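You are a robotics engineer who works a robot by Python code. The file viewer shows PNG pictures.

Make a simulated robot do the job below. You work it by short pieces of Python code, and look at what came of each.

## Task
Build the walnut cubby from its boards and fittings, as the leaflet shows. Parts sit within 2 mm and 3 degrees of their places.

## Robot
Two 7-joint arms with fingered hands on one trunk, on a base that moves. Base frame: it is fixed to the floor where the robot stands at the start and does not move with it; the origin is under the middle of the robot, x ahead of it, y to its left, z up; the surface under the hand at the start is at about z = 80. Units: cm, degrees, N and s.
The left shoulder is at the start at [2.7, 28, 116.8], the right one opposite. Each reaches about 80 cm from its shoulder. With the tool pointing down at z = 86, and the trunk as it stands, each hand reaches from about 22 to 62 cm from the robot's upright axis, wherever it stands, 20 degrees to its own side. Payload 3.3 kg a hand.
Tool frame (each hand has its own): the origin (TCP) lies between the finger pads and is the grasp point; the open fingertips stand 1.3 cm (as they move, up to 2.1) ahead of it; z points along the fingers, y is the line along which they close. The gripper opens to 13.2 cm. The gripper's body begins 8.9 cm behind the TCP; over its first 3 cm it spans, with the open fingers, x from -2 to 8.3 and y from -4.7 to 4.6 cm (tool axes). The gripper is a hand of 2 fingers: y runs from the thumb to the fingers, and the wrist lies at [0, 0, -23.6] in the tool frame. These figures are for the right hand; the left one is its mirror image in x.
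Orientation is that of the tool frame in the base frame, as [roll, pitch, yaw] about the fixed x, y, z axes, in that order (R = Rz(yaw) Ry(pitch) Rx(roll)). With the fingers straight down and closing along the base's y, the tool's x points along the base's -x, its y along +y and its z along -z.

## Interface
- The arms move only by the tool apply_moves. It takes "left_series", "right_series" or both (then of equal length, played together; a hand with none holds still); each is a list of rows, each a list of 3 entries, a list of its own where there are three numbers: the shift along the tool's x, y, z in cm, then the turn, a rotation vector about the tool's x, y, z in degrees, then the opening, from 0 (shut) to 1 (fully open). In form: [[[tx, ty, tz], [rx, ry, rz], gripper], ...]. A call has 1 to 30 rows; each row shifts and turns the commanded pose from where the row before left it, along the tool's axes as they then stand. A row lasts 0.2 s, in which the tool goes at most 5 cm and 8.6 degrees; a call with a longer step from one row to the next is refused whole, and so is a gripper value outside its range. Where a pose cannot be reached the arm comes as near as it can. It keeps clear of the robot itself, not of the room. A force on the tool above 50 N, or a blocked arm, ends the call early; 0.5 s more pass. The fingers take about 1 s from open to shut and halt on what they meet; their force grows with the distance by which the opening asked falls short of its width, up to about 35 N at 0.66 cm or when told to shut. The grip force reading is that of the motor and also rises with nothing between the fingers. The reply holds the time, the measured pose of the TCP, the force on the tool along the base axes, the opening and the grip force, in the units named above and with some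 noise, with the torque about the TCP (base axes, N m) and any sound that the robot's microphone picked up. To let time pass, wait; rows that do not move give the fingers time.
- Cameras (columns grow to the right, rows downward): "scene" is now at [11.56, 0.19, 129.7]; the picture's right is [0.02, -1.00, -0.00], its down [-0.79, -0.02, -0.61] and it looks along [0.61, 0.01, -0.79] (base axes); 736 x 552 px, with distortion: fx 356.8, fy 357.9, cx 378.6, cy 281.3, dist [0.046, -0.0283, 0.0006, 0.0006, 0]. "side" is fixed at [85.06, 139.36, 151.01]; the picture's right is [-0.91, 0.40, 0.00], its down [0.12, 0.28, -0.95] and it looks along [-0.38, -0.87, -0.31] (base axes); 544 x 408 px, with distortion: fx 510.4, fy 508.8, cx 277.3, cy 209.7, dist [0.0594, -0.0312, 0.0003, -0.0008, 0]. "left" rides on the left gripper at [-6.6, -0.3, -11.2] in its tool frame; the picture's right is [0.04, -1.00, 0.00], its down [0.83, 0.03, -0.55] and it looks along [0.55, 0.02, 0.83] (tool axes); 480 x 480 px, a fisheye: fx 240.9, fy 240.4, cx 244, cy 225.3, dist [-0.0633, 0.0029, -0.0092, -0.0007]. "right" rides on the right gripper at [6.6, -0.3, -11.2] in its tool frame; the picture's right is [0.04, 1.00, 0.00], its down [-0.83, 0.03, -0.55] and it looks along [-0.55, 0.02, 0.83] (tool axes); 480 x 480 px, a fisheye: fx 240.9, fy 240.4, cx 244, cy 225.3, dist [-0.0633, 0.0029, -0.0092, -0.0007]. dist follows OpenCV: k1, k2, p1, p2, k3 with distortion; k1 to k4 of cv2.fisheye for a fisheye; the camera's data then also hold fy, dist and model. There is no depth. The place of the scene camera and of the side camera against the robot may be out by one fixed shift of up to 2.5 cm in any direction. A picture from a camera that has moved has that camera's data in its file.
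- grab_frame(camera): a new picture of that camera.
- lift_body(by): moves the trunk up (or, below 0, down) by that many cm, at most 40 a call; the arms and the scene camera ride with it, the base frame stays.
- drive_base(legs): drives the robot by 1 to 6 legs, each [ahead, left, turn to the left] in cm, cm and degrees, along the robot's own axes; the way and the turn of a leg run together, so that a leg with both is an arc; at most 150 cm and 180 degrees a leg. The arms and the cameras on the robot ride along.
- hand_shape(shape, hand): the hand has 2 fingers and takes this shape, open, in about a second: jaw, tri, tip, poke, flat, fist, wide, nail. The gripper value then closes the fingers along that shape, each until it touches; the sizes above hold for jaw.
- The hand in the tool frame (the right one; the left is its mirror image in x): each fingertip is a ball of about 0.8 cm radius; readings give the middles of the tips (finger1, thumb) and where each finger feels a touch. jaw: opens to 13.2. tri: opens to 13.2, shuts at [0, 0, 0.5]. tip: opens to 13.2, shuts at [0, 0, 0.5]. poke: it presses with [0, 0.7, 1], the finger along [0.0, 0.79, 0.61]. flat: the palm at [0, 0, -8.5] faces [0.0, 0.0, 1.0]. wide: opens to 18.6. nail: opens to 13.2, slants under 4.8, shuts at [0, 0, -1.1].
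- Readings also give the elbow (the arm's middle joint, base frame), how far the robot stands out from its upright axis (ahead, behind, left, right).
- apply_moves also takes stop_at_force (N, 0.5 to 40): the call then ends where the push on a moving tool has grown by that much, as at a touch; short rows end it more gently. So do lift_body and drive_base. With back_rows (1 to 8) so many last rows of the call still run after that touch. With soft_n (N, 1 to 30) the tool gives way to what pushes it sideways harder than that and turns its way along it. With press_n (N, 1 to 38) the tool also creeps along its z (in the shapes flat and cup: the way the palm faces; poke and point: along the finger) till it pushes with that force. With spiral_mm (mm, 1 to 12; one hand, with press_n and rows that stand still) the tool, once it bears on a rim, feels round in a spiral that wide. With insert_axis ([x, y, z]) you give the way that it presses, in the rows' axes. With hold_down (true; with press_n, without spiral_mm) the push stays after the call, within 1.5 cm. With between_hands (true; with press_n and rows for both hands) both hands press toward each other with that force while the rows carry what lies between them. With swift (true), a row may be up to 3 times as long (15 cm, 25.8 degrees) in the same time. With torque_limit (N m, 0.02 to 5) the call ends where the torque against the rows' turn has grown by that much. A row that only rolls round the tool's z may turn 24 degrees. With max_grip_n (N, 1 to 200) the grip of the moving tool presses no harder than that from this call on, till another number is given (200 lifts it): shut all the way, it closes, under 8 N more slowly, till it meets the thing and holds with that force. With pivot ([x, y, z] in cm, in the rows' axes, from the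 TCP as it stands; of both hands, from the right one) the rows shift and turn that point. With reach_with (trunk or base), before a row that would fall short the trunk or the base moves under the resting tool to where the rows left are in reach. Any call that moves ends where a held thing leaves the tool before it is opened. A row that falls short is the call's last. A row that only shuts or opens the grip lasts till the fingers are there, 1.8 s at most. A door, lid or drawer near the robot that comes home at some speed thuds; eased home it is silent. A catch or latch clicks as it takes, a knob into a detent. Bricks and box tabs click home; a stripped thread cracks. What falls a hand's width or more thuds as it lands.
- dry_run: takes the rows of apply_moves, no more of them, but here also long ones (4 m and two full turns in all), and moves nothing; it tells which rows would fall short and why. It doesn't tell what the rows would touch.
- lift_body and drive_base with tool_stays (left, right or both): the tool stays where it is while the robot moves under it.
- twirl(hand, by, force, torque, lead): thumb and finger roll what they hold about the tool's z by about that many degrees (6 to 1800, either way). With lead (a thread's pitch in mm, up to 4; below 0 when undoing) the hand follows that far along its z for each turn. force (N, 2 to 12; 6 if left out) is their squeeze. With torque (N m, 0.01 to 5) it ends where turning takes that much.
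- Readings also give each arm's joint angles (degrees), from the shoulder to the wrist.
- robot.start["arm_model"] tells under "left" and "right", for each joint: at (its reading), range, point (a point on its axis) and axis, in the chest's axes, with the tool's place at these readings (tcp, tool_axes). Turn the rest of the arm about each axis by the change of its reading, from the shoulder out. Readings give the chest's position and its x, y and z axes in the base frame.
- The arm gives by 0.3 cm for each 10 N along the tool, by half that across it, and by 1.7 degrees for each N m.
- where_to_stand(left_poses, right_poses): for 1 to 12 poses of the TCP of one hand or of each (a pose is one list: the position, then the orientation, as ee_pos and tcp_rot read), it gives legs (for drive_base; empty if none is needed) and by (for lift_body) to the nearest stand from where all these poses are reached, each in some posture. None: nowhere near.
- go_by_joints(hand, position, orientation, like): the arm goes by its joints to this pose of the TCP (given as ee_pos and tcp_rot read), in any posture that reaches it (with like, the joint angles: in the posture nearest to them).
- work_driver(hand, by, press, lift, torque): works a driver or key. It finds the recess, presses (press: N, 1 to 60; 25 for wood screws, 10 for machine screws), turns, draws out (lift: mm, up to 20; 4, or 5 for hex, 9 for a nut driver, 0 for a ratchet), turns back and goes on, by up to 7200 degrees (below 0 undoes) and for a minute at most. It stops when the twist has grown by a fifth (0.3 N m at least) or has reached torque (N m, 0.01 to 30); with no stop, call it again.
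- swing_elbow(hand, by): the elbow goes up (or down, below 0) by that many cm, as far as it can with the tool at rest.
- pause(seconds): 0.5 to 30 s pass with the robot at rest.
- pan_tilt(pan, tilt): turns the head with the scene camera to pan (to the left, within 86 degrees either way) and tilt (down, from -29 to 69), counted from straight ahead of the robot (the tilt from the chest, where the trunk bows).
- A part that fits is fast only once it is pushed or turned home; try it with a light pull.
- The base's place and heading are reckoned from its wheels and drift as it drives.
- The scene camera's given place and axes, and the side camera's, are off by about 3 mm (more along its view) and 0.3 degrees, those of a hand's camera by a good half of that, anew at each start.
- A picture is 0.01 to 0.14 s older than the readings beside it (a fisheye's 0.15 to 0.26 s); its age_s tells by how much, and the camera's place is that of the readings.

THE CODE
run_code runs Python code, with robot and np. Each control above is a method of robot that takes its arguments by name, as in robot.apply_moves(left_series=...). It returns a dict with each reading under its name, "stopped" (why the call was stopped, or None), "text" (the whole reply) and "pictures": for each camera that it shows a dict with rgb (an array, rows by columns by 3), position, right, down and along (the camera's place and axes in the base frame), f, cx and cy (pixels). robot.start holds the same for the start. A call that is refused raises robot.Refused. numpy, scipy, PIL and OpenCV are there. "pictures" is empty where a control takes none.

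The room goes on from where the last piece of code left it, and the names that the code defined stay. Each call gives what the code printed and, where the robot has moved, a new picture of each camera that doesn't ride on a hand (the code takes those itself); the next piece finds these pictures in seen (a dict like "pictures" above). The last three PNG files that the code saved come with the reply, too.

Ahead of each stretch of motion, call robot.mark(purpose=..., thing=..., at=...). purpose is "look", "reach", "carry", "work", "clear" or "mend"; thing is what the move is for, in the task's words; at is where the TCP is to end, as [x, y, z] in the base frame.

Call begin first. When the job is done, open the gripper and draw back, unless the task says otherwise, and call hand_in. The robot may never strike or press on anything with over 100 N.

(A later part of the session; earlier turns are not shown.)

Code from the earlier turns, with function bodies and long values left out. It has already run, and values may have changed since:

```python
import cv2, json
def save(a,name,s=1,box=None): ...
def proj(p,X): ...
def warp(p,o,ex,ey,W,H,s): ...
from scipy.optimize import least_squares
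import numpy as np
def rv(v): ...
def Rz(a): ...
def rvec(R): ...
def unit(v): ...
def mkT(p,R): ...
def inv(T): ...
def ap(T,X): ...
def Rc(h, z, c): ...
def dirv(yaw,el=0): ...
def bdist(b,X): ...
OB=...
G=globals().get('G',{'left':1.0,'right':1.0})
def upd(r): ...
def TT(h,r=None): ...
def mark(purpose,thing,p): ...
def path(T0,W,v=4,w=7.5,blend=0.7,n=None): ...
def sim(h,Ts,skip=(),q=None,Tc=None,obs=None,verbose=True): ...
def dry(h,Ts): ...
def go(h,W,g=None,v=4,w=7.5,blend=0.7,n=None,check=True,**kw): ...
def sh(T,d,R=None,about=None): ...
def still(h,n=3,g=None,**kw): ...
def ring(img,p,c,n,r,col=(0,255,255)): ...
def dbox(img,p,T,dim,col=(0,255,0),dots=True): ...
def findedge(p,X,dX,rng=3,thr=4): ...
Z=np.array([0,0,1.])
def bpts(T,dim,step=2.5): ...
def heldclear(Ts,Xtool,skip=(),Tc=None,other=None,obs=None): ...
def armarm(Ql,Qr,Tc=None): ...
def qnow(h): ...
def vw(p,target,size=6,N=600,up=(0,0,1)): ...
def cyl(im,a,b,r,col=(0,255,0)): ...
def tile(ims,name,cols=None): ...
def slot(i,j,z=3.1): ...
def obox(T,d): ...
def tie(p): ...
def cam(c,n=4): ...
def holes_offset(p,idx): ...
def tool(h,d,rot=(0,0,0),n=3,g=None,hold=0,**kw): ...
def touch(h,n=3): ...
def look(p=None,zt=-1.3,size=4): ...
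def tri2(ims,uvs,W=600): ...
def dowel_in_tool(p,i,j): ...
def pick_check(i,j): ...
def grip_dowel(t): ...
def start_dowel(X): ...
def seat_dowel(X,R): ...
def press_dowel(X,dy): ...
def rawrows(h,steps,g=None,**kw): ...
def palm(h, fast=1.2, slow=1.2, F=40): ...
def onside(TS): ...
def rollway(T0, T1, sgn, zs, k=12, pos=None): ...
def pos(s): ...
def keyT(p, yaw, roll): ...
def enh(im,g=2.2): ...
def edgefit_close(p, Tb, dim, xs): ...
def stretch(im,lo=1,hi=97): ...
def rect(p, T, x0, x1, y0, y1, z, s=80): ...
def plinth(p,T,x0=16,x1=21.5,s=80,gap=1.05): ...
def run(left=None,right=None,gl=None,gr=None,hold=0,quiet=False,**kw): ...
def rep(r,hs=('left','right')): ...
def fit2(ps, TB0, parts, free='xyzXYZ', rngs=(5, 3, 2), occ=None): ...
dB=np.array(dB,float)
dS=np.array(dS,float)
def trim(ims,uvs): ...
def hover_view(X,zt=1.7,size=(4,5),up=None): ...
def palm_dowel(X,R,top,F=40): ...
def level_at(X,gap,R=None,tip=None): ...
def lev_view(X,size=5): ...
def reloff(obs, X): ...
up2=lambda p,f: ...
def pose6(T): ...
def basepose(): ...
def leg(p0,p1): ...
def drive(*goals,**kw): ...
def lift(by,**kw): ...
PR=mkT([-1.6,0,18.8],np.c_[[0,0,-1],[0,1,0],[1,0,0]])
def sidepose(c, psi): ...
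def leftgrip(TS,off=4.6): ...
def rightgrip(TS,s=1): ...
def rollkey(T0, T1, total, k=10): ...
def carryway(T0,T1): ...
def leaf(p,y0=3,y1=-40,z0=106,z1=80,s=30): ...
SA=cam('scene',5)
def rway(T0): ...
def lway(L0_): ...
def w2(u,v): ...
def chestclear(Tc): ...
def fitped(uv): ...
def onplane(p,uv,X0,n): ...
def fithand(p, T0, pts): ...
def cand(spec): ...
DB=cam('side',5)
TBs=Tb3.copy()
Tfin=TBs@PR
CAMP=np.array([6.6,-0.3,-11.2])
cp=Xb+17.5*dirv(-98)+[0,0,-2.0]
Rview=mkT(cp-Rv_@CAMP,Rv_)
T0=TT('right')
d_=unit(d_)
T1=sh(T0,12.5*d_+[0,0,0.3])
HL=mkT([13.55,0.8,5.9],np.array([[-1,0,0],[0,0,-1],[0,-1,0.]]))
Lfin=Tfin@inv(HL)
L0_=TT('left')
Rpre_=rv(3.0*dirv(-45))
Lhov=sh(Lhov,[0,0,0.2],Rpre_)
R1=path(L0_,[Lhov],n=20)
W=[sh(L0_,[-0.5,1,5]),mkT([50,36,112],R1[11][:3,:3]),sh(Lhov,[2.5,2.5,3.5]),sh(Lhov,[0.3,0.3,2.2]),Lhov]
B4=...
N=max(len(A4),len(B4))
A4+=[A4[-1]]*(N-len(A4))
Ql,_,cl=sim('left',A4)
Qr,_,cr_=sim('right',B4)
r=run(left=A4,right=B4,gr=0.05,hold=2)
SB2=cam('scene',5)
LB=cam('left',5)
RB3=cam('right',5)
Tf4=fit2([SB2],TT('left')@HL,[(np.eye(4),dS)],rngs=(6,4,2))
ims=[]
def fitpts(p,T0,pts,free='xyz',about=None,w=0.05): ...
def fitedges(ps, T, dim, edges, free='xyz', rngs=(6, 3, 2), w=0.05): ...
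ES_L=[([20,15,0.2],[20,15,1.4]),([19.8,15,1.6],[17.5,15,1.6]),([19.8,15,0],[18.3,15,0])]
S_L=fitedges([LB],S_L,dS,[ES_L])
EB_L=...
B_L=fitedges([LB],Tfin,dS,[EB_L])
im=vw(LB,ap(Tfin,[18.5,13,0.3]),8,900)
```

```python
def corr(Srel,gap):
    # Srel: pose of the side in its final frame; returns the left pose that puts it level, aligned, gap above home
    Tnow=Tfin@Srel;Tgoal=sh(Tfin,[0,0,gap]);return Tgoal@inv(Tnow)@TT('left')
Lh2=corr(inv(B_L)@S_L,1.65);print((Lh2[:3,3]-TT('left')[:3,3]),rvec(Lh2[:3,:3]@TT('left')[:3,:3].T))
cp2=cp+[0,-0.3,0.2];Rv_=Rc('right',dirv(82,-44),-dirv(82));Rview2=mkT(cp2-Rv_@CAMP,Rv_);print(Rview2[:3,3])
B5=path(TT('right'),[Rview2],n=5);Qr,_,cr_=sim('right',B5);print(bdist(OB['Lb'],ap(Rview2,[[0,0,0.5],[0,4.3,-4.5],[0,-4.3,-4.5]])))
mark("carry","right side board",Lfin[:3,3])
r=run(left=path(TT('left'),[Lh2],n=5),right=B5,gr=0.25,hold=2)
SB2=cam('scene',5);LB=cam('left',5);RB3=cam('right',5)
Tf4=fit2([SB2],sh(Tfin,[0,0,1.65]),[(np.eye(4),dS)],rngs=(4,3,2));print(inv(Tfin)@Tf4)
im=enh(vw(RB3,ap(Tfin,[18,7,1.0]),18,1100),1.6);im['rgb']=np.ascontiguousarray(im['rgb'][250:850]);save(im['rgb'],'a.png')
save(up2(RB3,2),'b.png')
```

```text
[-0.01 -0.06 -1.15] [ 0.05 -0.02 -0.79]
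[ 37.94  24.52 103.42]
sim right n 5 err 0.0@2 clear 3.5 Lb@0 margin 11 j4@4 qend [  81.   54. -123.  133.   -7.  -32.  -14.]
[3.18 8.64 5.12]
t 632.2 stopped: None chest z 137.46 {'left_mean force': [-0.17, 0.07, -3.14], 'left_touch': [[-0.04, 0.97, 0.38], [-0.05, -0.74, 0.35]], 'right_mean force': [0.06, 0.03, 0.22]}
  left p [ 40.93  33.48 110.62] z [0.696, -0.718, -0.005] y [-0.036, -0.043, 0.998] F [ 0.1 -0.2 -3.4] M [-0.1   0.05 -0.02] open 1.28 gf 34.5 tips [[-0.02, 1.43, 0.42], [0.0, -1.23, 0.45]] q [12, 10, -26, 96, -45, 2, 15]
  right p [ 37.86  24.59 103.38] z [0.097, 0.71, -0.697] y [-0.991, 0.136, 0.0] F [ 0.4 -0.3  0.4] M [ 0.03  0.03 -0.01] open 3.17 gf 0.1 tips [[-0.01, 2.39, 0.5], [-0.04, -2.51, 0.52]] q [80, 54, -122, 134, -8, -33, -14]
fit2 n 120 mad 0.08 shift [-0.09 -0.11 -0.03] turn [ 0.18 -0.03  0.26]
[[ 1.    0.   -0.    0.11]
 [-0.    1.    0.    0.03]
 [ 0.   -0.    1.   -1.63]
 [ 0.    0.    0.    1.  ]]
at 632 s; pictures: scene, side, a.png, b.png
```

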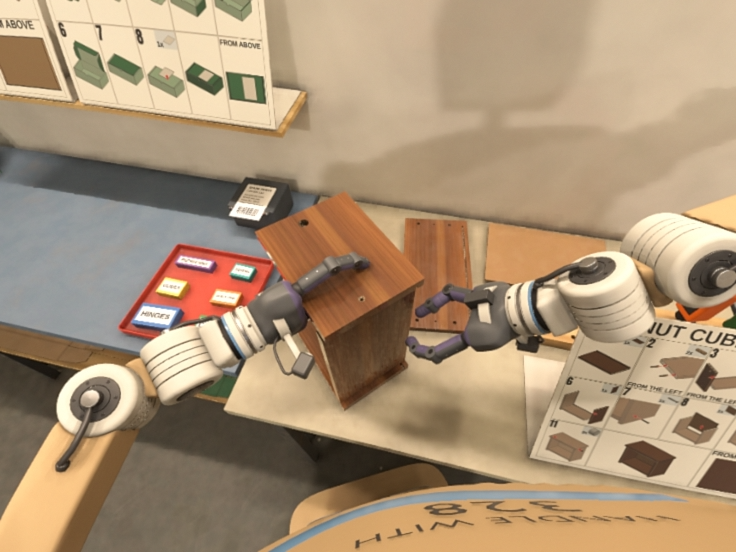

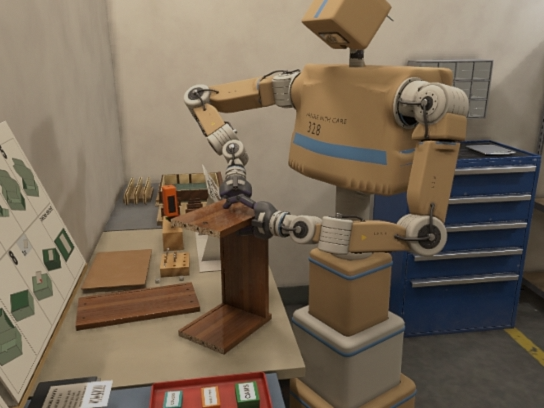

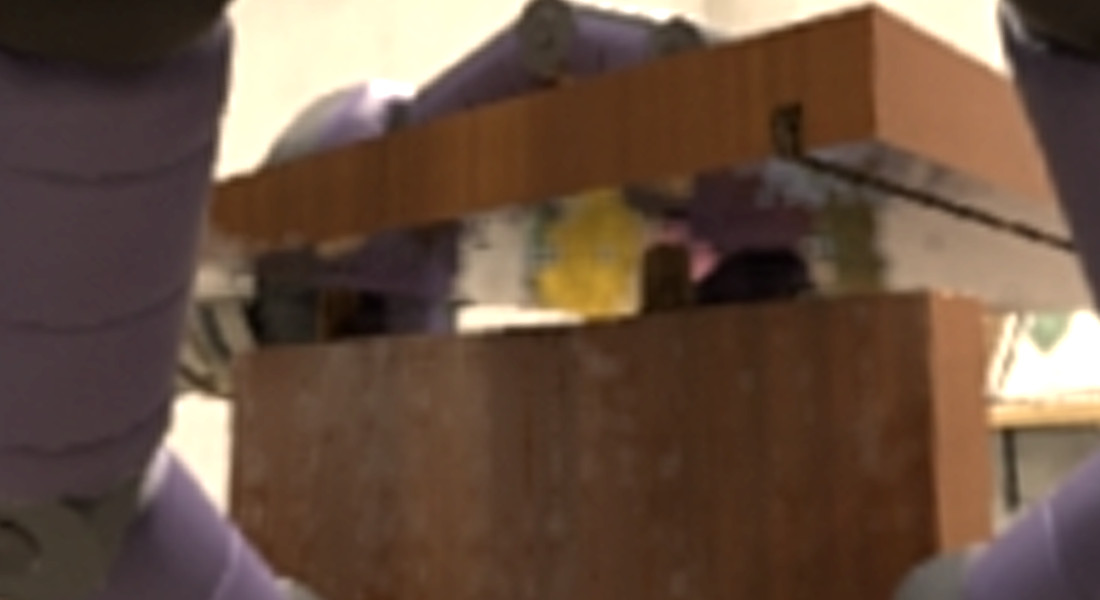

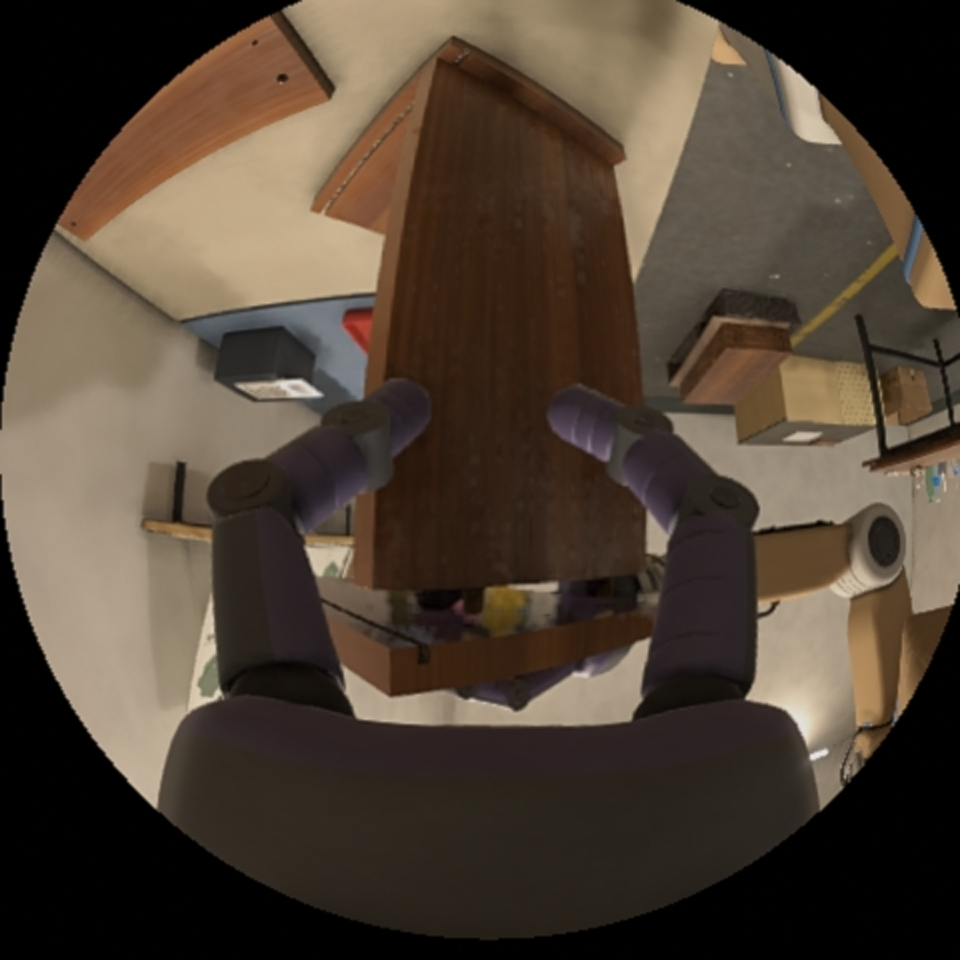

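```python
def relfit(views,TA,Srel,rngs=(5,3,2),rotw=3.0,free='xyzXYZ',about=(18,8.5,1.6),verbose=True,thr=2.5):
    # views: (picture, edges of the fixed part in frame TA, edges of the moving part in its own frame); each picture gets its own small offset
    nv=len(views);x=np.zeros(6*nv+len(free));idx=['xyzXYZ'.index(c) for c in free];c0=ap(TA,about)
    def m(x):
        v=np.zeros(6);v[idx]=x[6*nv:];S=sh(Srel,v[:3],rv(v[3:]),about);return [sh(TA,x[6*i:6*i+3],rv(x[6*i+3:6*i+6]),c0) for i in range(nv)],S
    for rng in rngs:
        Bs,S=m(x);O=[]
        for i,(p,EA,ES) in enumerate(views):
            for k_,E in enumerate((EA,ES)):
                T=Bs[i]@S if k_ else Bs[i]
                for a,b in E:
                    Xl=np.linspace(a,b,12);q_,nn,ok=findedge(p,ap(T,Xl),T[:3,:3]@unit(np.subtract(b,a)),rng,thr=thr)
                    O.append((i,k_,Xl[ok],q_[ok],nn[ok]))
        def res(x):
            Bs,S=m(x);return [((proj(views[i][0],ap(Bs[i]@S if k_ else Bs[i],X))-q_)*nn).sum(1) if len(X) else np.zeros(0) for i,k_,X,q_,nn in O]
        wts=np.r_[np.tile([1,1,1,rotw,rotw,rotw],nv),[0.1]*len(free)]
        x=least_squares(lambda x:np.concatenate(res(x)+[x*wts]),x,loss='soft_l1',f_scale=0.4).x
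    Bs,S=m(x)
    if verbose:
        R_=res(x)
        for i in range(nv): print(views[i][0]['name'],x[6*i:6*i+6].round(2),[(len(r_),round(float(np.median(r_)),1)) if len(r_) else None for o,r_ in zip(O,R_) if o[0]==i])
    return Bs,S
EB_L=[([17.2,14.8,1.6],[17.2,13.6,1.6]),([17.2,15,1.8],[17.2,15,2.8]),([18.8,0.3,1.6],[18.8,14.5,1.6]),([18.8,0,2],[18.8,0,12]),([17.4,15,1.6],[18.6,15,1.6])]
EB_R=[([18.8,0.3,1.6],[18.8,8,1.6]),([18.8,0,1.8],[18.8,0,5]),([17.2,0,1.8],[17.2,0,5]),([18.8,15,1.8],[18.8,15,4]),([18.8,15,14],[18.8,15,25]),([18.8,0,14],[18.8,0,25]),([20,0.5,28.4],[20,14.5,28.4])]
ES_R=[([20,0.2,0],[20,3.5,0]),([20,0.2,1.6],[20,13,1.6]),([20,0,0.2],[20,0,1.4]),([19.7,0,0],[16,0,0]),([19.7,0,1.6],[16,0,1.6]),([18.5,1.2,1.6],[14,1.2,1.6])]
EB_S=[([18.8,0,6],[18.8,0,27]),([17.2,15,10],[17.2,15,27]),([18.8,15,6],[18.8,15,27]),([20,0.5,30],[20,14.5,30])]
ES_S=[([0,0.5,0],[0,14.5,0]),([0.5,0,0],[19.5,0,0]),([0.5,15,1.6],[9,15,1.6]),([20,0.5,0],[20,14.5,0])]
S0_=inv(Tfin)@Tf4
Bs,Srel=relfit([(LB,EB_L,ES_L),(RB3,EB_R,ES_R[:5]),(SB2,EB_S,ES_S)],Tfin,mkT([0,0,-1.63],np.eye(3)),rngs=(8,5,3,2))
HO=np.array([[18,12.5,1.6],[18,4.5,1.6]]);print(rvec(Srel[:3,:3]),'hole minus dowel',ap(Srel,HO)-HO)
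ims=[enh(vw(LB,ap(Bs[0],[18.5,13,0.6]),6,750),1.5),enh(vw(RB3,ap(Bs[1],[18,3,0.8]),9,750),1.6)]
for im,B in zip(ims,Bs):
    dbox(im['rgb'],im,B@Srel,dS);dbox(im['rgb'],im,B@inv(PR),dB,(255,255,0))
    for y in (4.5,12.5): cyl(im,ap(B,[18,y,1.6]),ap(B,[18,y,0.55]),0.4,(0,255,255))
tile(ims,'a.png')
```

```text
left [ 0.1   0.04  0.14 -0.29 -0.08 -0.33] [(12, 0.3), (12, 0.1), (12, 0.0), (11, -0.0), (12, -0.2), (12, -0.1), (12, -0.0), (12, 0.0)]
right [-0.09 -0.28  0.05 -0.54  0.3  -0.93] [(12, -0.1), (11, 0.0), (10, 0.5), (11, -0.2), (12, 1.1), (12, -0.1), (12, 0.6), (11, 0.3), (10, -0.5), (12, 0.1), (12, -0.4), (12, 0.3)]
scene [-0.04 -0.07  0.08  0.17 -0.04  0.04] [(12, -0.3), (11, -0.1), (12, 0.1), (12, 0.1), (10, 0.0), (12, 0.1), (12, -0.1), (12, 0.1)]
[-0.34  0.03 -0.29] hole minus dowel [[ 0.08 -0.03 -1.55]
 [ 0.04 -0.03 -1.5 ]]
at 632 s; pictures: a.png
```

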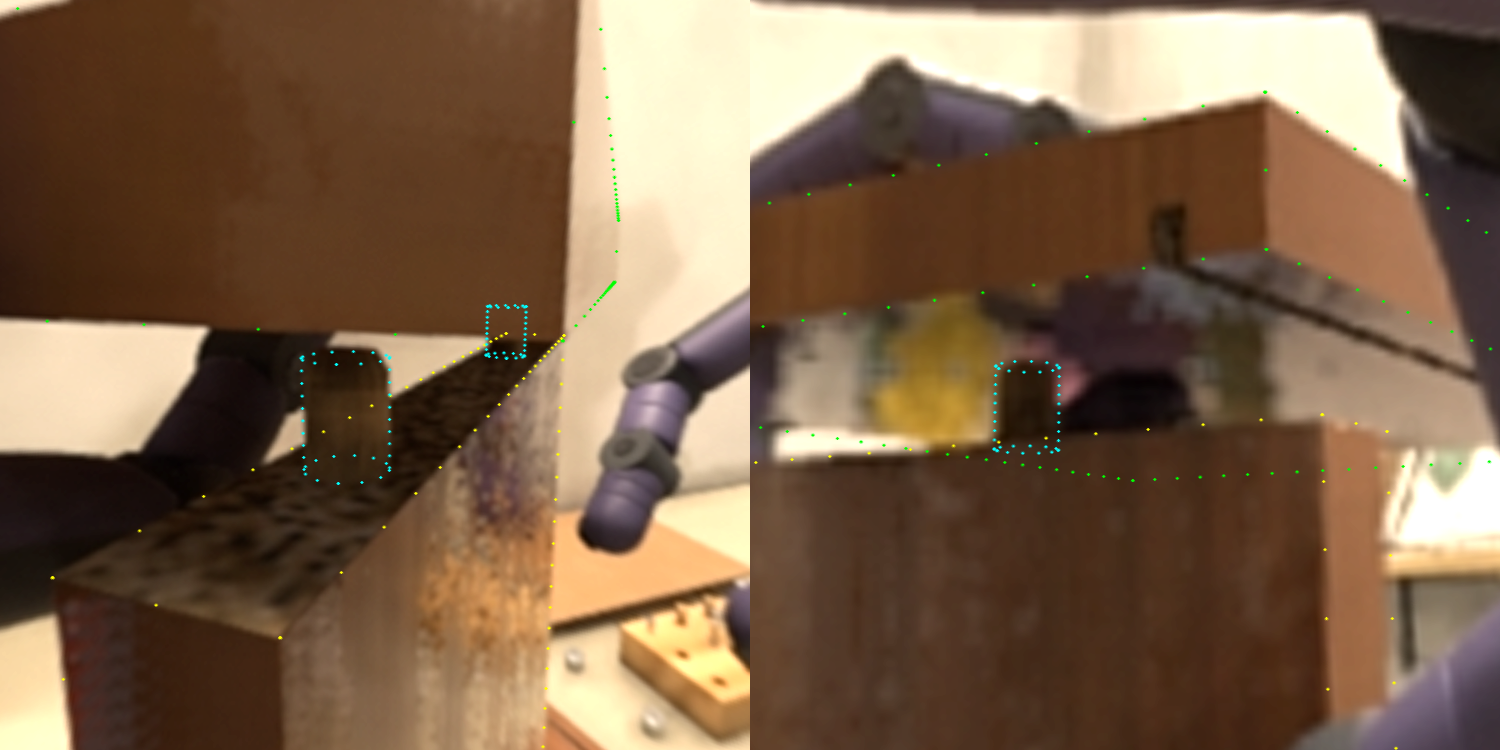

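```python
Lh3=corr(Srel,1.35);Lh4=sh(Lh3,[0,0,-0.75]);print(Lh3[:3,3]-TT('left')[:3,3])
mark("work","right side board",Lfin[:3,3])
r=run(left=path(TT('left'),[Lh3],n=2)+path(Lh3,[Lh4],n=5),hold=2,stop_at_force=6)
def look6(gap):
    global SB2,LB,RB3,Bs,Srel
    SB2=cam('scene',4);LB=cam('left',4);RB3=cam('right',4)
    Bs,Srel=relfit([(LB,EB_L[:4],ES_L),(RB3,EB_R,ES_R[:5]),(SB2,EB_S,ES_S)],Tfin,mkT([0,0,-gap],np.eye(3)),rngs=(8,5,3,2))
    print(rvec(Srel[:3,:3]),'hole minus dowel',ap(Srel,HO)-HO)
    ims=[enh(vw(LB,ap(Bs[0],[18.5,13,1.0]),6,750),1.5),enh(vw(RB3,ap(Bs[1],[18,5,1.0]),13,750),1.6)]
    for im,B in zip(ims,Bs):
        dbox(im['rgb'],im,B@Srel,dS);dbox(im['rgb'],im,B@inv(PR),dB,(255,255,0))
    tile(ims,'a.png')
look6(0.8)
```

```text
[ 0.02  0.05 -0.15]
t 634.2 stopped: None chest z 137.28 {'left_mean force': [0.89, -0.54, 0.72], 'left_touch': [[-0.04, 0.9, 0.43], [-0.01, -0.67, 0.33]], 'right_mean force': [0.0, -0.4, 0.08]}
  left p [ 40.95  33.59 109.86] z [0.696, -0.718, 0.0] y [-0.038, -0.036, 0.999] F [0.9 0.3 1.8] M [-0.04  0.14  0.06] open 1.29 gf 34.9 tips [[-0.02, 1.43, 0.42], [0.0, -1.23, 0.45]] q [12, 10, -27, 94, -45, 3, 14]
left [ 0.09  0.08  0.13 -1.63 -0.55 -0.01] [(9, 0.0), (12, 0.0), (9, -0.4), (11, 0.0), (6, 0.0), (3, 0.1), (5, 0.0)]
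right [-0.12 -0.93  0.05  0.52 -0.01 -2.53] [(12, 0.1), (10, -0.3), (9, 0.5), (12, 0.2), (12, 0.2), (12, 0.0), (11, 0.3), (12, -0.7), (10, -0.3), (12, 0.2), (12, 0.1), (10, -2.0)]
scene [-0.04 -0.02  0.41 -0.09 -0.    0.03] [(12, -0.3), (11, -0.0), (12, 0.2), (12, 0.2), (11, -0.2), (12, -0.1), (12, -0.0), (12, 0.1)]
[-1.27  1.11 -0.43] hole minus dowel [[ 0.16 -0.08 -0.76]
 [ 0.1  -0.08 -0.59]]
at 634 s; pictures: scene, side, a.png
```

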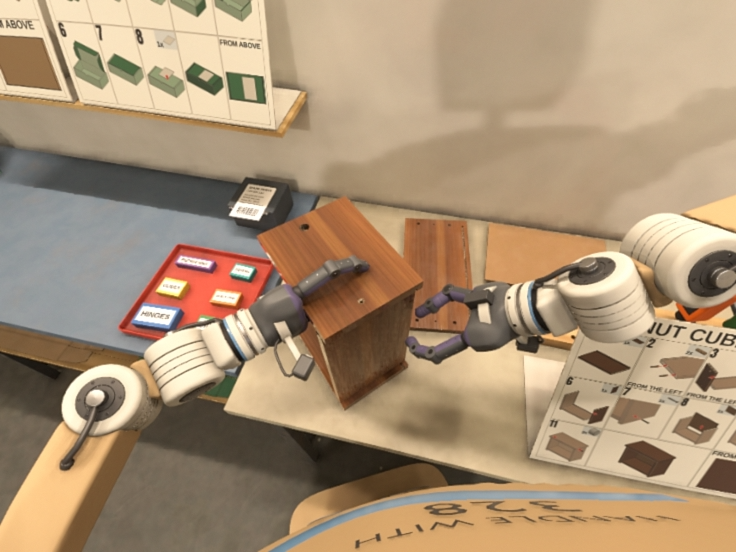

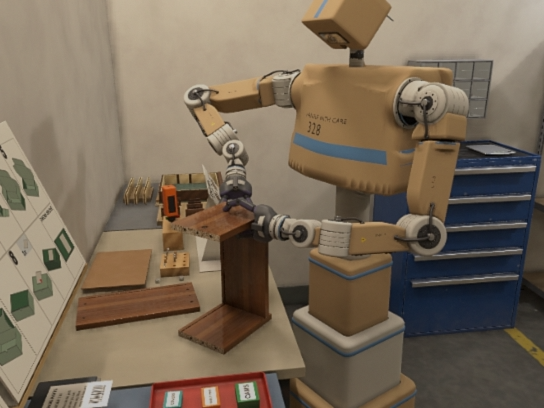

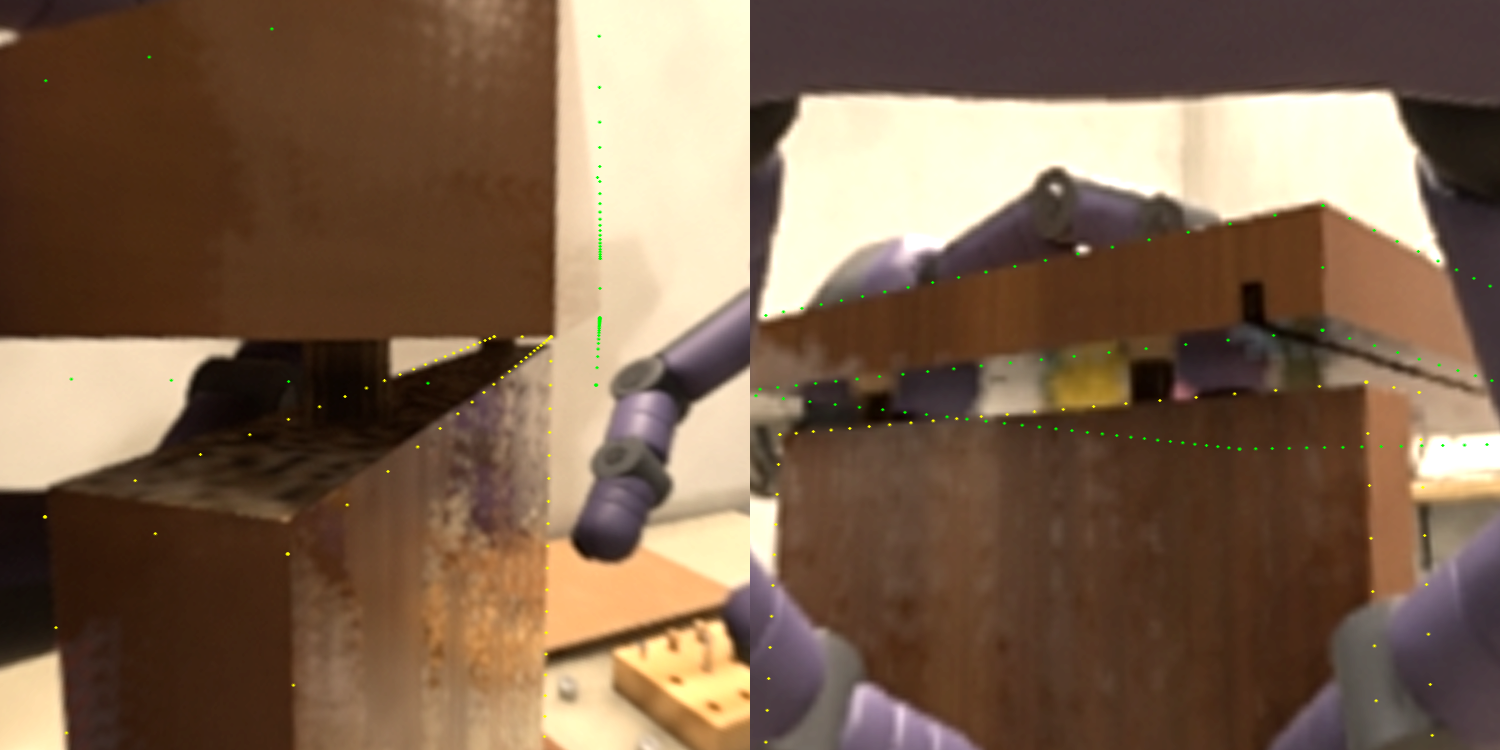

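```python
imL=vw(LB,ap(Bs[0],[18.5,13,1.0]),6,750);imR=vw(RB3,ap(Bs[1],[18,5,1.0]),13,750)
B_L=fitpts(imL,Tfin,[([17.2,15,1.6],(49,488)),([18.8,15,1.6],(290,521)),([18.8,0,1.6],(552,339))],free='xyz')
X=[ap(inv(B_L),onplane(imL,uv,ap(B_L,[19,15,1]),B_L[:3,1])) for uv in [(553,337),(300,338),(20,338)]];print(np.array(X))
B_R=fitpts(imR,Tfin,[([18.8,0,1.6],(1366-750,382)),([17.2,0,1.6],(1411-750,393)),([18.8,15,1.6],(790-750,435))],free='xyz',w=1)
X=[ap(inv(B_R),onplane(imR,uv,ap(B_R,[20,5,1]),B_R[:3,0])) for uv in [(1325-750,315),(1325-750,205),(1000-750,355),(760-750,388)]];print(np.array(X))
```

```text
res [-0.9 -1.8  1.   0.4 -1.2  6.3] x [0.11 0.05 0.12]
[[19.99 15.    0.69]
 [18.86 15.    0.71]
 [17.05 15.    0.74]]
res [ 0.5  0.7 -0.5 -0.1 -0.2 -1. ] x [0.1  0.22 0.17]
[[20.    0.03  0.76]
 [20.   -0.02 -0.82]
 [20.    6.54  0.67]
 [20.   14.42  0.65]]
at 634 s; pictures: none, as the robot has not moved
```

```python
RPR=Rc('right',-Z,dirv(-135));Pm=ap(Tfin,[18,8.5,0])+[0,0,0.88]
Rpr=mkT(Pm+[0,0,1.3+1.0],RPR);T0=TT('right')
W=[mkT(T0[:3,3]+[-1.5,-2.5,3],Rc('right',dirv(75,-55),-dirv(75))),mkT([35.5,22.5,114],Rc('right',dirv(60,-78),-dirv(60))),sh(Rpr,[-0.3,-1.5,2]),Rpr]
B6=path(T0,W,v=3,w=7.5,blend=0.5);OBv=dict(OB);OBv['side']=obox(sh(Tfin,[0,0,0.9]),dS)
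Qr,_,c_=sim('right',B6,obs=OBv);print(c_.round(1),Qr.round()[::3]);armarm(np.repeat(qnow('left')[None],len(Qr),0),Qr)
print(np.array([bdist(OBv['side'],ap(t,[[0,2.4,0.5],[0,-2.4,0.5],[0,0,0.5]])).min()-0.8 for t in B6]).round(1));print(dry('right',B6))
```

```text
sim right n 11 err 0.7@2 clear 4.0 self@5 margin 1 j3@2 qend [ 135.  -13. -136.  101.  -27.   34.   95.]
[4.2 4.7 4.9 4.5 4.  4.  4.5 6.  7.  6.1 5.4] [[  84.   53. -122.  136.  -14.  -35.   -6.]
 [ 130.   14. -146.  143.  -20.  -25.   59.]
 [ 145.    1. -138.  131.  -24.   11.   86.]
 [ 137.  -12. -136.  103.  -27.   34.   95.]]
arm-arm 3.4@10
[4.8 4.1 3.6 3.3 3.5 4.  3.8 2.9 2.7 1.7 1. ]
right hand would fall short: row 3, 4 (row 3: joint 3, 4 at its end (1 is at the shoulder); short by 0.9 cm and 3.0 degrees; another posture of the arm reaches the last pose; with reach_with the robot looks for a place from which the rows are in reach)
right fingertips at the last pose, as now bent (base frame): [[41.2, 26.0, 112.5], [43.9, 21.9, 112.5]]
at 634 s; pictures: scene, side
```

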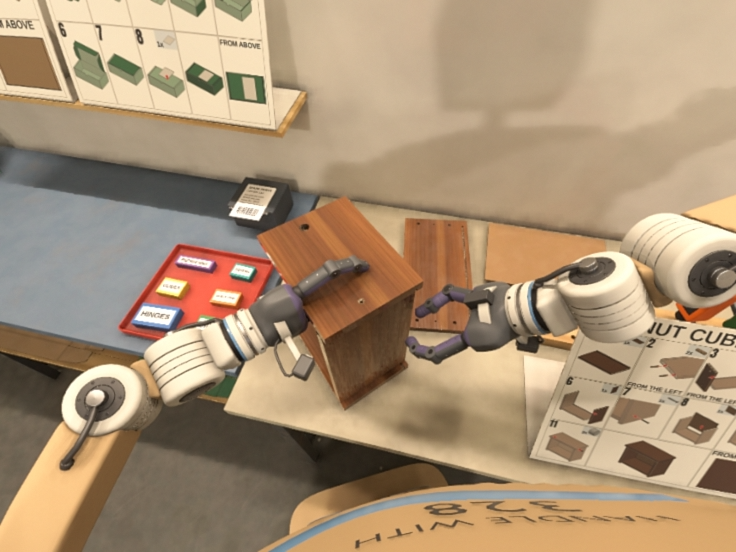

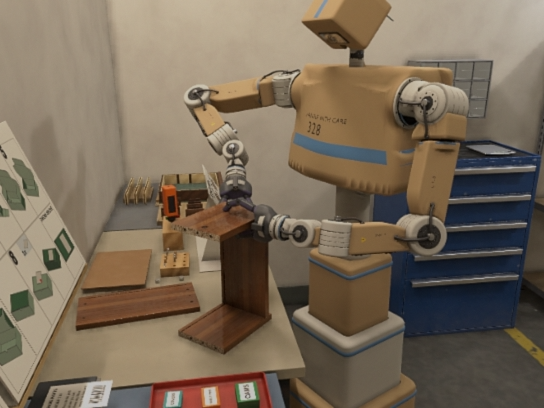

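```python
W=[mkT([38.5,21,103],Rc('right',dirv(75,-68),-dirv(75))),mkT([38.5,20.5,108],Rc('right',dirv(65,-84),-dirv(65))),mkT([38,23,114.5],Rc('right',-Z,-dirv(55))),sh(Rpr,[0.3,-1.5,1.6]),Rpr]
B6=path(T0,W,v=3.5,w=7.5,blend=0.5)
Qr,_,c_=sim('right',B6,obs=OBv);print(c_.round(1),Qr.round()[::3]);armarm(np.repeat(qnow('left')[None],len(Qr),0),Qr)
fc=np.array([bdist(OBv['side'],ap(t,[[0,2.4,0.5],[0,-2.4,0.5],[0,0,0.5]])).min()-0.8 for t in B6]);print(fc.round(1));t=dry('right',B6);print(t)
if 'every row' in t and c_.min()>1.5 and fc.min()>0.8:
    mark("reach","right side board",Rpr[:3,3]);r=run(right=B6,gr=0);rep(r,'left')
    RB3=cam('right',3);LB=cam('left',3);im=RB3['rgb'].copy();
    for y in (4.5,8.5,12.5): ring(im,RB3,ap(sh(Tfin,[0,0,0.88]),[18,y,0]),Z,0.4)
    tile([cv2.resize(im,None,fx=1.6,fy=1.6),up2(LB,1.6)],'b.png')
```

```text
sim right n 13 err 0.0@6 clear 4.2 Lb@0 margin 9 j4@2 qend [ 118.   -4. -112.   96.  -63.   25.   81.]
[4.2 5.  5.6 6.2 6.2 6.2 5.8 6.1 7.2 7.2 6.9 6.1 5.4] [[  83.   52. -122.  134.  -13.  -34.   -7.]
 [ 101.   35. -124.  134.  -44.  -27.   37.]
 [ 115.   21. -119.  127.  -58.    2.   63.]
 [ 122.    9. -112.  112.  -63.   23.   76.]
 [ 118.   -4. -112.   96.  -63.   25.   81.]]
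arm-arm 3.4@12
[5.5 5.8 6.3 6.7 6.1 5.  4.1 3.2 3.2 2.8 2.5 1.7 1. ]
every row is in reach
right fingertips at the last pose, as now bent (base frame): [[41.2, 26.0, 112.5], [43.9, 21.9, 112.5]]
t 638.0 stopped: None chest z 137.44 {'left_touch': [[0.03, 0.92, 0.45], [0.0, -0.67, 0.38]]}
  right p [ 36.21  32.32 113.08] z [-0.001, 0.001, -1.0] y [-0.705, 0.71, 0.002] F [-0.2  0.4 -1.1] M [-0.01 -0.01  0.  ] open 0.01 gf 34.7 tips [[-0.07, 0.6, 0.52], [0.0, -0.37, 0.26]] q [119, -3, -112, 98, -63, 25, 82]
t 638.0 stopped: None chest z 137.44 {'left_touch': [[0.03, 0.92, 0.45], [0.0, -0.67, 0.38]]}
  left p [ 40.96  33.61 109.81] z [0.695, -0.719, 0.0] y [-0.038, -0.036, 0.999] F [ 0.6 -1.7  1.1] M [-0.13  0.12  0.03] open 1.29 gf 34.6 tips [[-0.02, 1.43, 0.42], [0.0, -1.23, 0.45]] q [12, 10, -27, 94, -45, 3, 14]
at 638 s; pictures: scene, side, b.png
```

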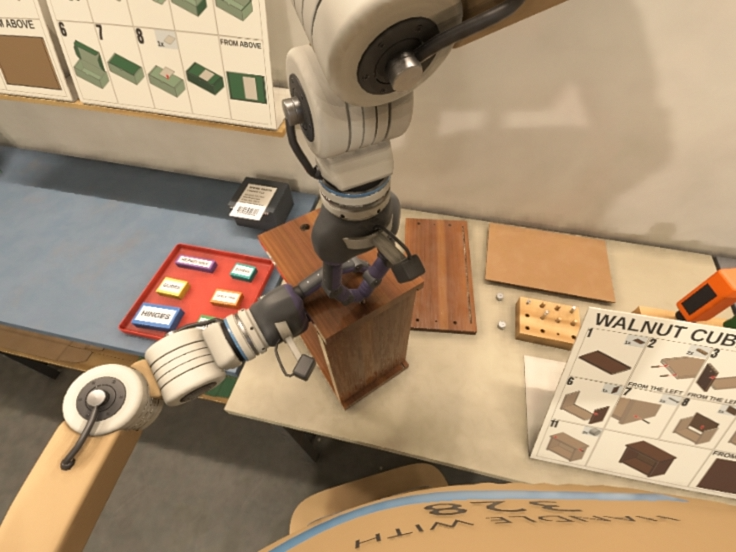

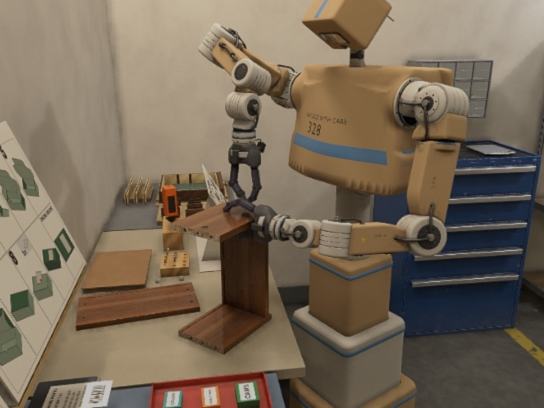

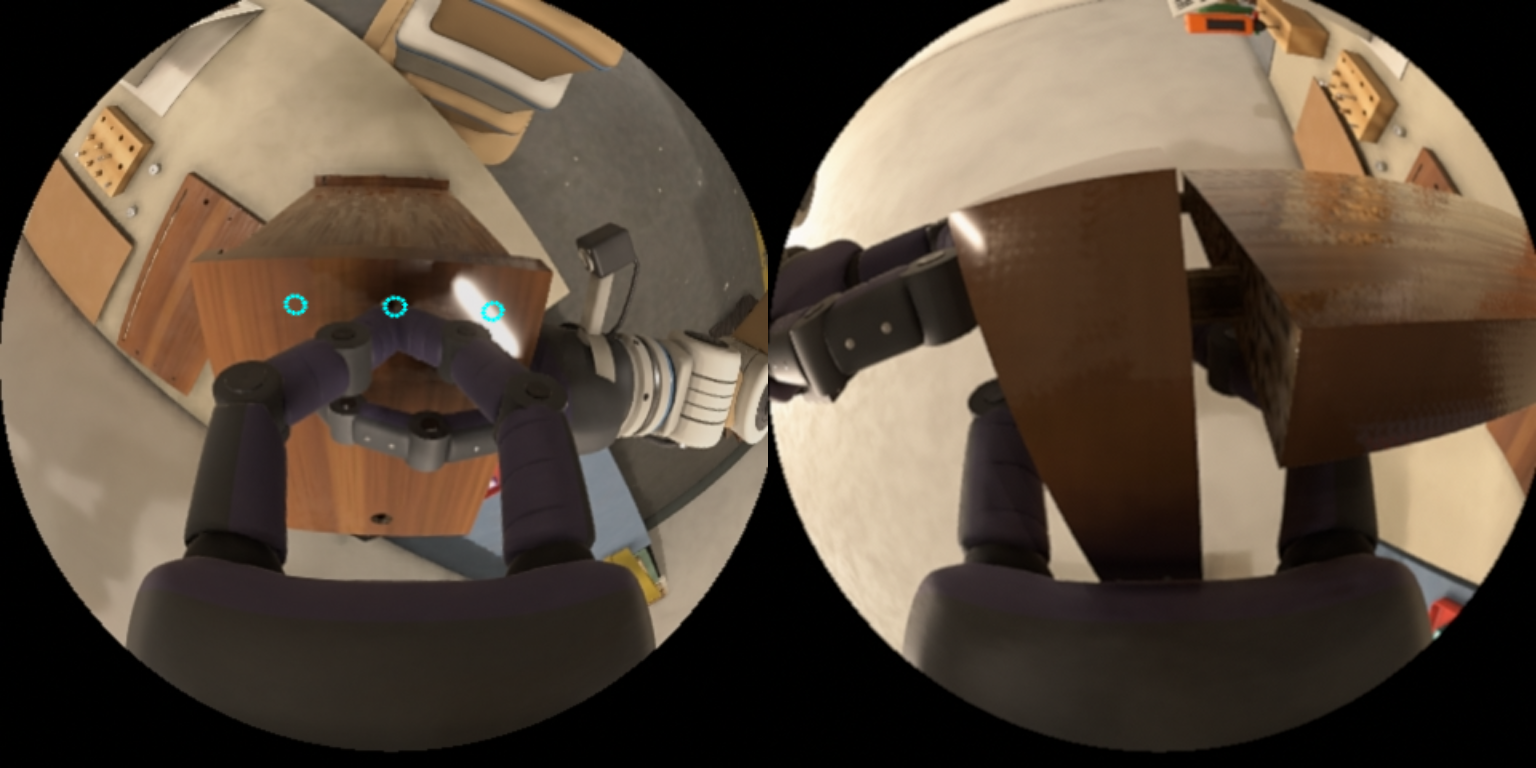

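```python
def gap6(show=True):
    global LB
    LB=cam('left',4);im=vw(LB,ap(Tfin,[18.5,13,1.2]),6,750);return enh(im,1.5)
mark("work","right side board",Pm+[0,0,0.4])
TR0=TT('right');TL0=TT('left')
zr=np.r_[0.3,0.6,0.9,0.9+0.1*np.arange(1,14)];zl=np.r_[np.zeros(10),0.05*np.arange(1,7)]
r=run(right=[sh(TR0,[0,0,-z]) for z in zr],left=[sh(TL0,[0,0,-z]) for z in zl],stop_at_force=36)
imL=gap6();save(imL['rgb'],'a.png')
```

```text
t 641.4 stopped: None chest z 137.26 {'left_touch': [[0.05, 0.97, 0.45], [0.01, -0.69, 0.44]]}
  left p [ 41.06  33.68 109.41] z [0.695, -0.719, 0.002] y [-0.041, -0.038, 0.998] F [ 2.7 -3.1  0. ] M [-0.09  0.06  0.08] open 1.28 gf 35.2 tips [[-0.02, 1.43, 0.42], [0.0, -1.23, 0.45]] q [12, 10, -27, 92, -45, 4, 13]
  right p [ 36.23  32.42 111.62] z [0.0, 0.007, -1.0] y [-0.706, 0.708, 0.005] F [-0.9 -0.3 20.3] M [-0.03  0.04  0.01] open 0.01 gf 35.0 tips [[0.0, 0.63, 0.34], [0.0, -0.37, 0.26]] q [116, -3, -113, 98, -62, 23, 82]
at 641 s; pictures: scene, side, a.png
```

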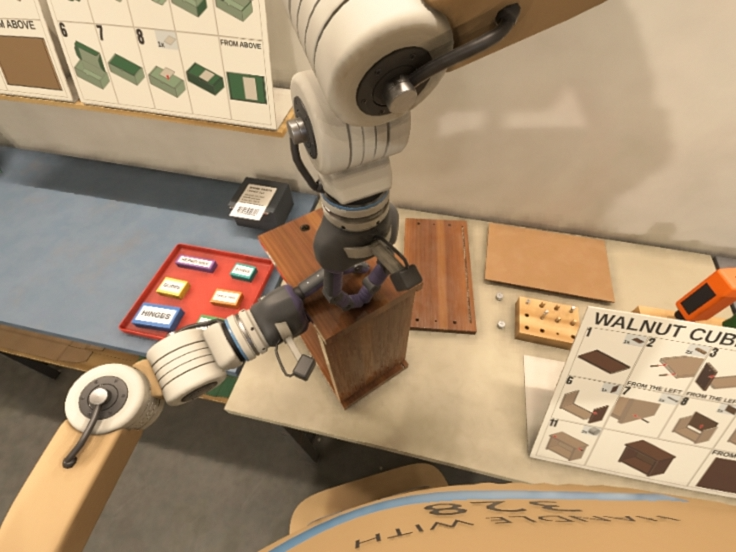

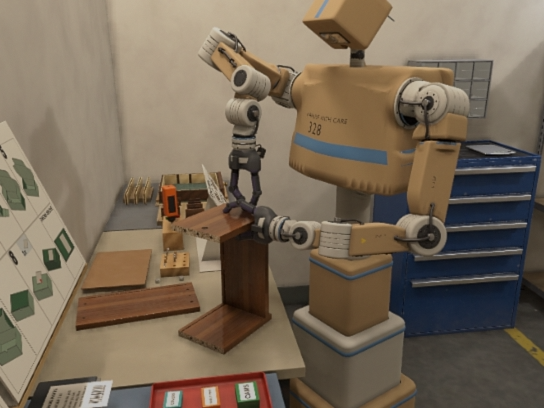

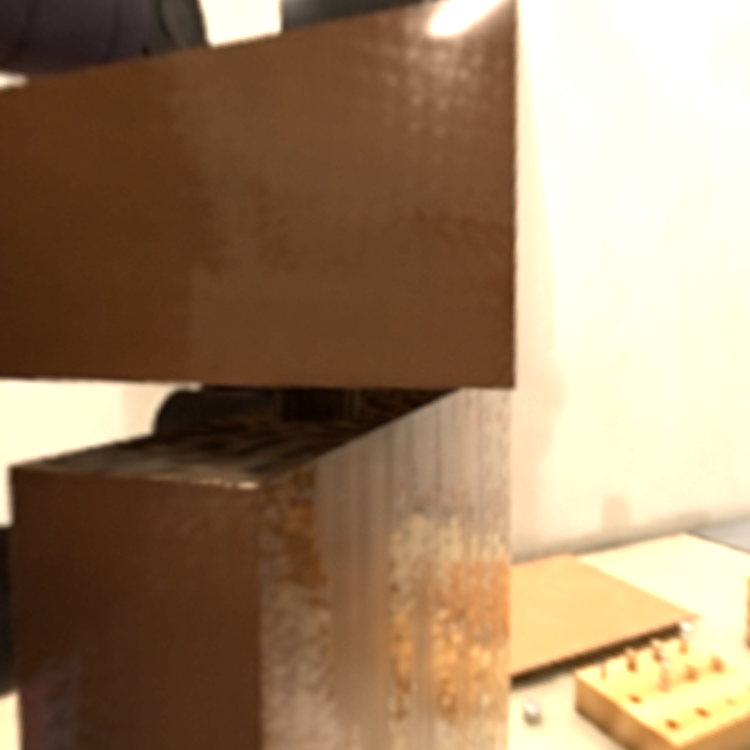

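```python
def both(ls,rs,**kw):
    return upd(robot.apply_moves(left_series=[[list(map(float,s_)),[0,0,0],float(G['left'])] for s_ in ls],right_series=[[list(map(float,s_)),[0,0,0],float(G['right'])] for s_ in rs],**kw))
r=both([[0,-0.035,0]]*11,[[0,0,0.1]]*11,stop_at_force=22);rep(r)
imL=gap6();save(imL['rgb'],'a.png')
```

```text
t 644.0 stopped: None chest z 137.38 {'left_touch': [[0.07, 0.94, 0.4], [-0.05, -0.67, 0.47]]}
  left p [ 40.95  33.69 109.02] z [0.695, -0.719, 0.002] y [-0.041, -0.038, 0.998] F [ 1.6 -2.7  0.6] M [-0.05  0.04  0.03] open 1.29 gf 35.2 tips [[-0.02, 1.43, 0.42], [0.0, -1.23, 0.45]] q [13, 10, -27, 91, -45, 5, 13]
  right p [ 36.21  32.4  111.23] z [0.001, 0.006, -1.0] y [-0.705, 0.709, 0.003] F [-1.  -3.8 38.7] M [-0.09  0.05  0.  ] open 0.01 gf 35.1 tips [[0.0, 0.63, 0.34], [0.0, -0.37, 0.26]] q [116, -4, -113, 97, -62, 22, 82]
at 644 s; pictures: scene, side, a.png
```

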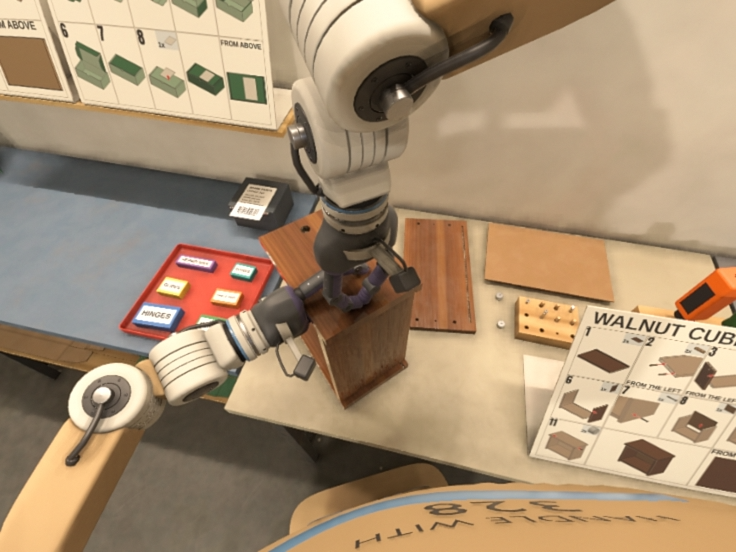

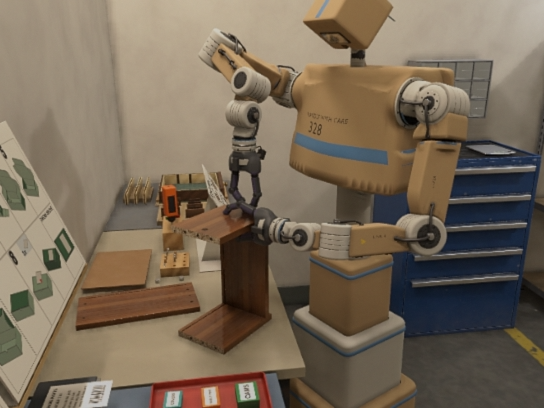

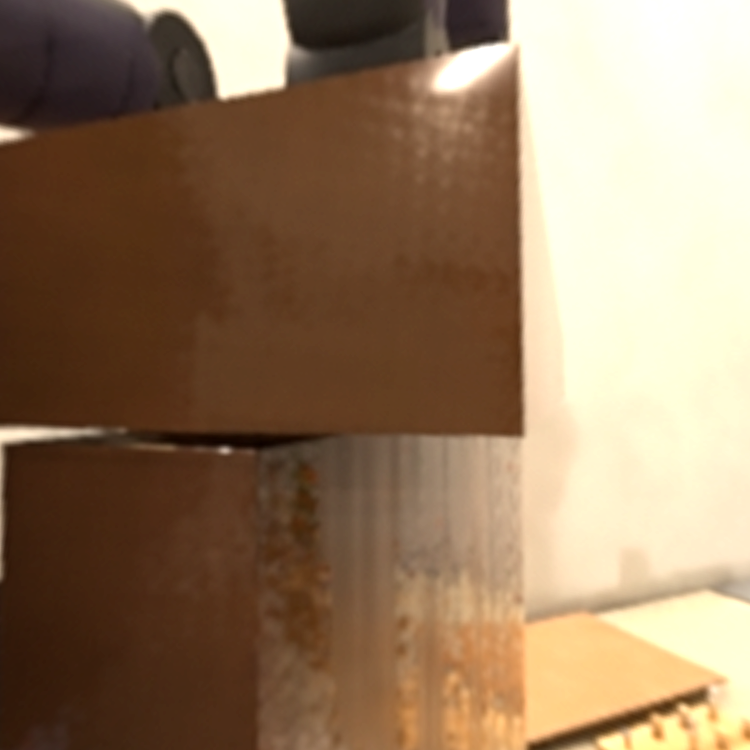

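```python
r=both([[0,-0.02,0]]*4+[[0,0,0]]*2,[[0,0,0.085]]*4+[[0,0,0]]*2);rep(r)
imL=gap6();save(imL['rgb'],'a.png')
```

```text
t 645.5 stopped: None chest z 137.38 {'left_mean force': [2.14, -1.9, -0.16], 'left_touch': [[0.07, 0.94, 0.41], [-0.03, -0.66, 0.47]], 'right_mean force': [-1.78, -3.76, 45.33]}
  left p [ 40.96  33.72 109.01] z [0.695, -0.719, 0.002] y [-0.041, -0.038, 0.998] F [ 2.3 -1.7  0.2] M [-0.06  0.07  0.01] open 1.29 gf 34.4 tips [[-0.02, 1.43, 0.42], [0.0, -1.23, 0.45]] q [13, 10, -27, 91, -45, 5, 13]
  right p [ 36.2   32.28 111.02] z [0.001, 0.009, -1.0] y [-0.702, 0.712, 0.005] F [-0.5 -4.5 44.4] M [-0.1   0.03  0.  ] open 0.14 gf 4.7 tips [[-0.01, 0.78, 0.35], [-0.01, -0.32, 0.25]] q [116, -4, -113, 97, -62, 22, 82]
at 646 s; pictures: scene, side, a.png
```

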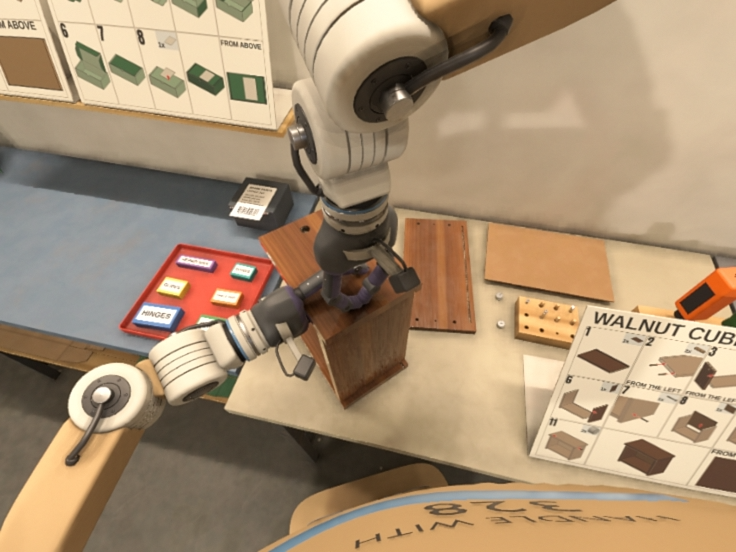

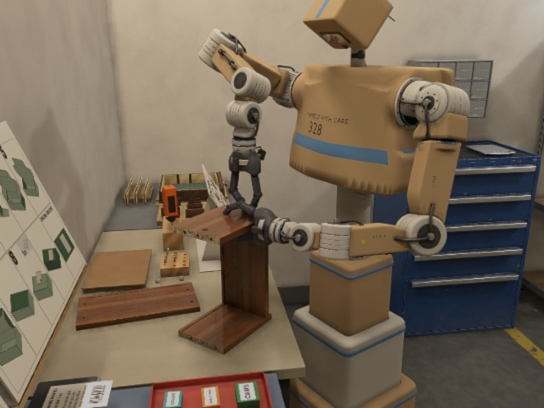

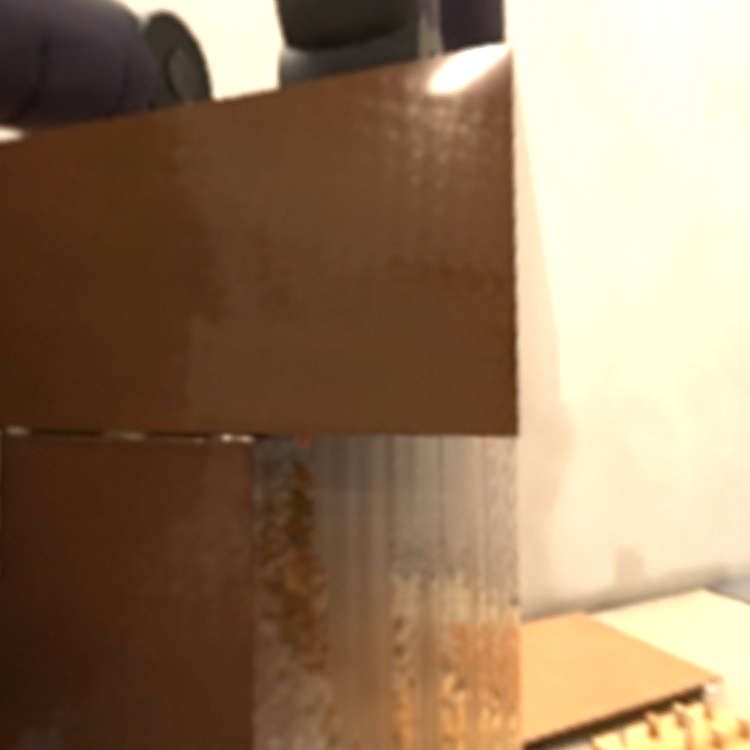

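```python
SB2=cam('scene',4)
i1=vw(SB2,[66,64,82],40,750);i2=vw(DB,[66,64,82],50,750);i3=vw(SA,[66,64,82],40,750)
tile([i1,i2],'a.png')
a=warp(SB2,[25,90,80],[0,-1,0],[1,0,0],70,62,12)
for x in range(30,86,10): cv2.line(a,(0,(x-25)*12),(15,(x-25)*12),(0,0,255),2);cv2.putText(a,str(x),(18,(x-25)*12+5),0,0.5,(0,0,255),1)
for y in range(20,91,10): cv2.line(a,((90-y)*12,0),((90-y)*12,15),(0,0,255),2);cv2.putText(a,str(y),((90-y)*12-10,30),0,0.5,(0,0,255),1)
save(a,'b.png')
```

```text
at 646 s; pictures: a.png, b.png
```

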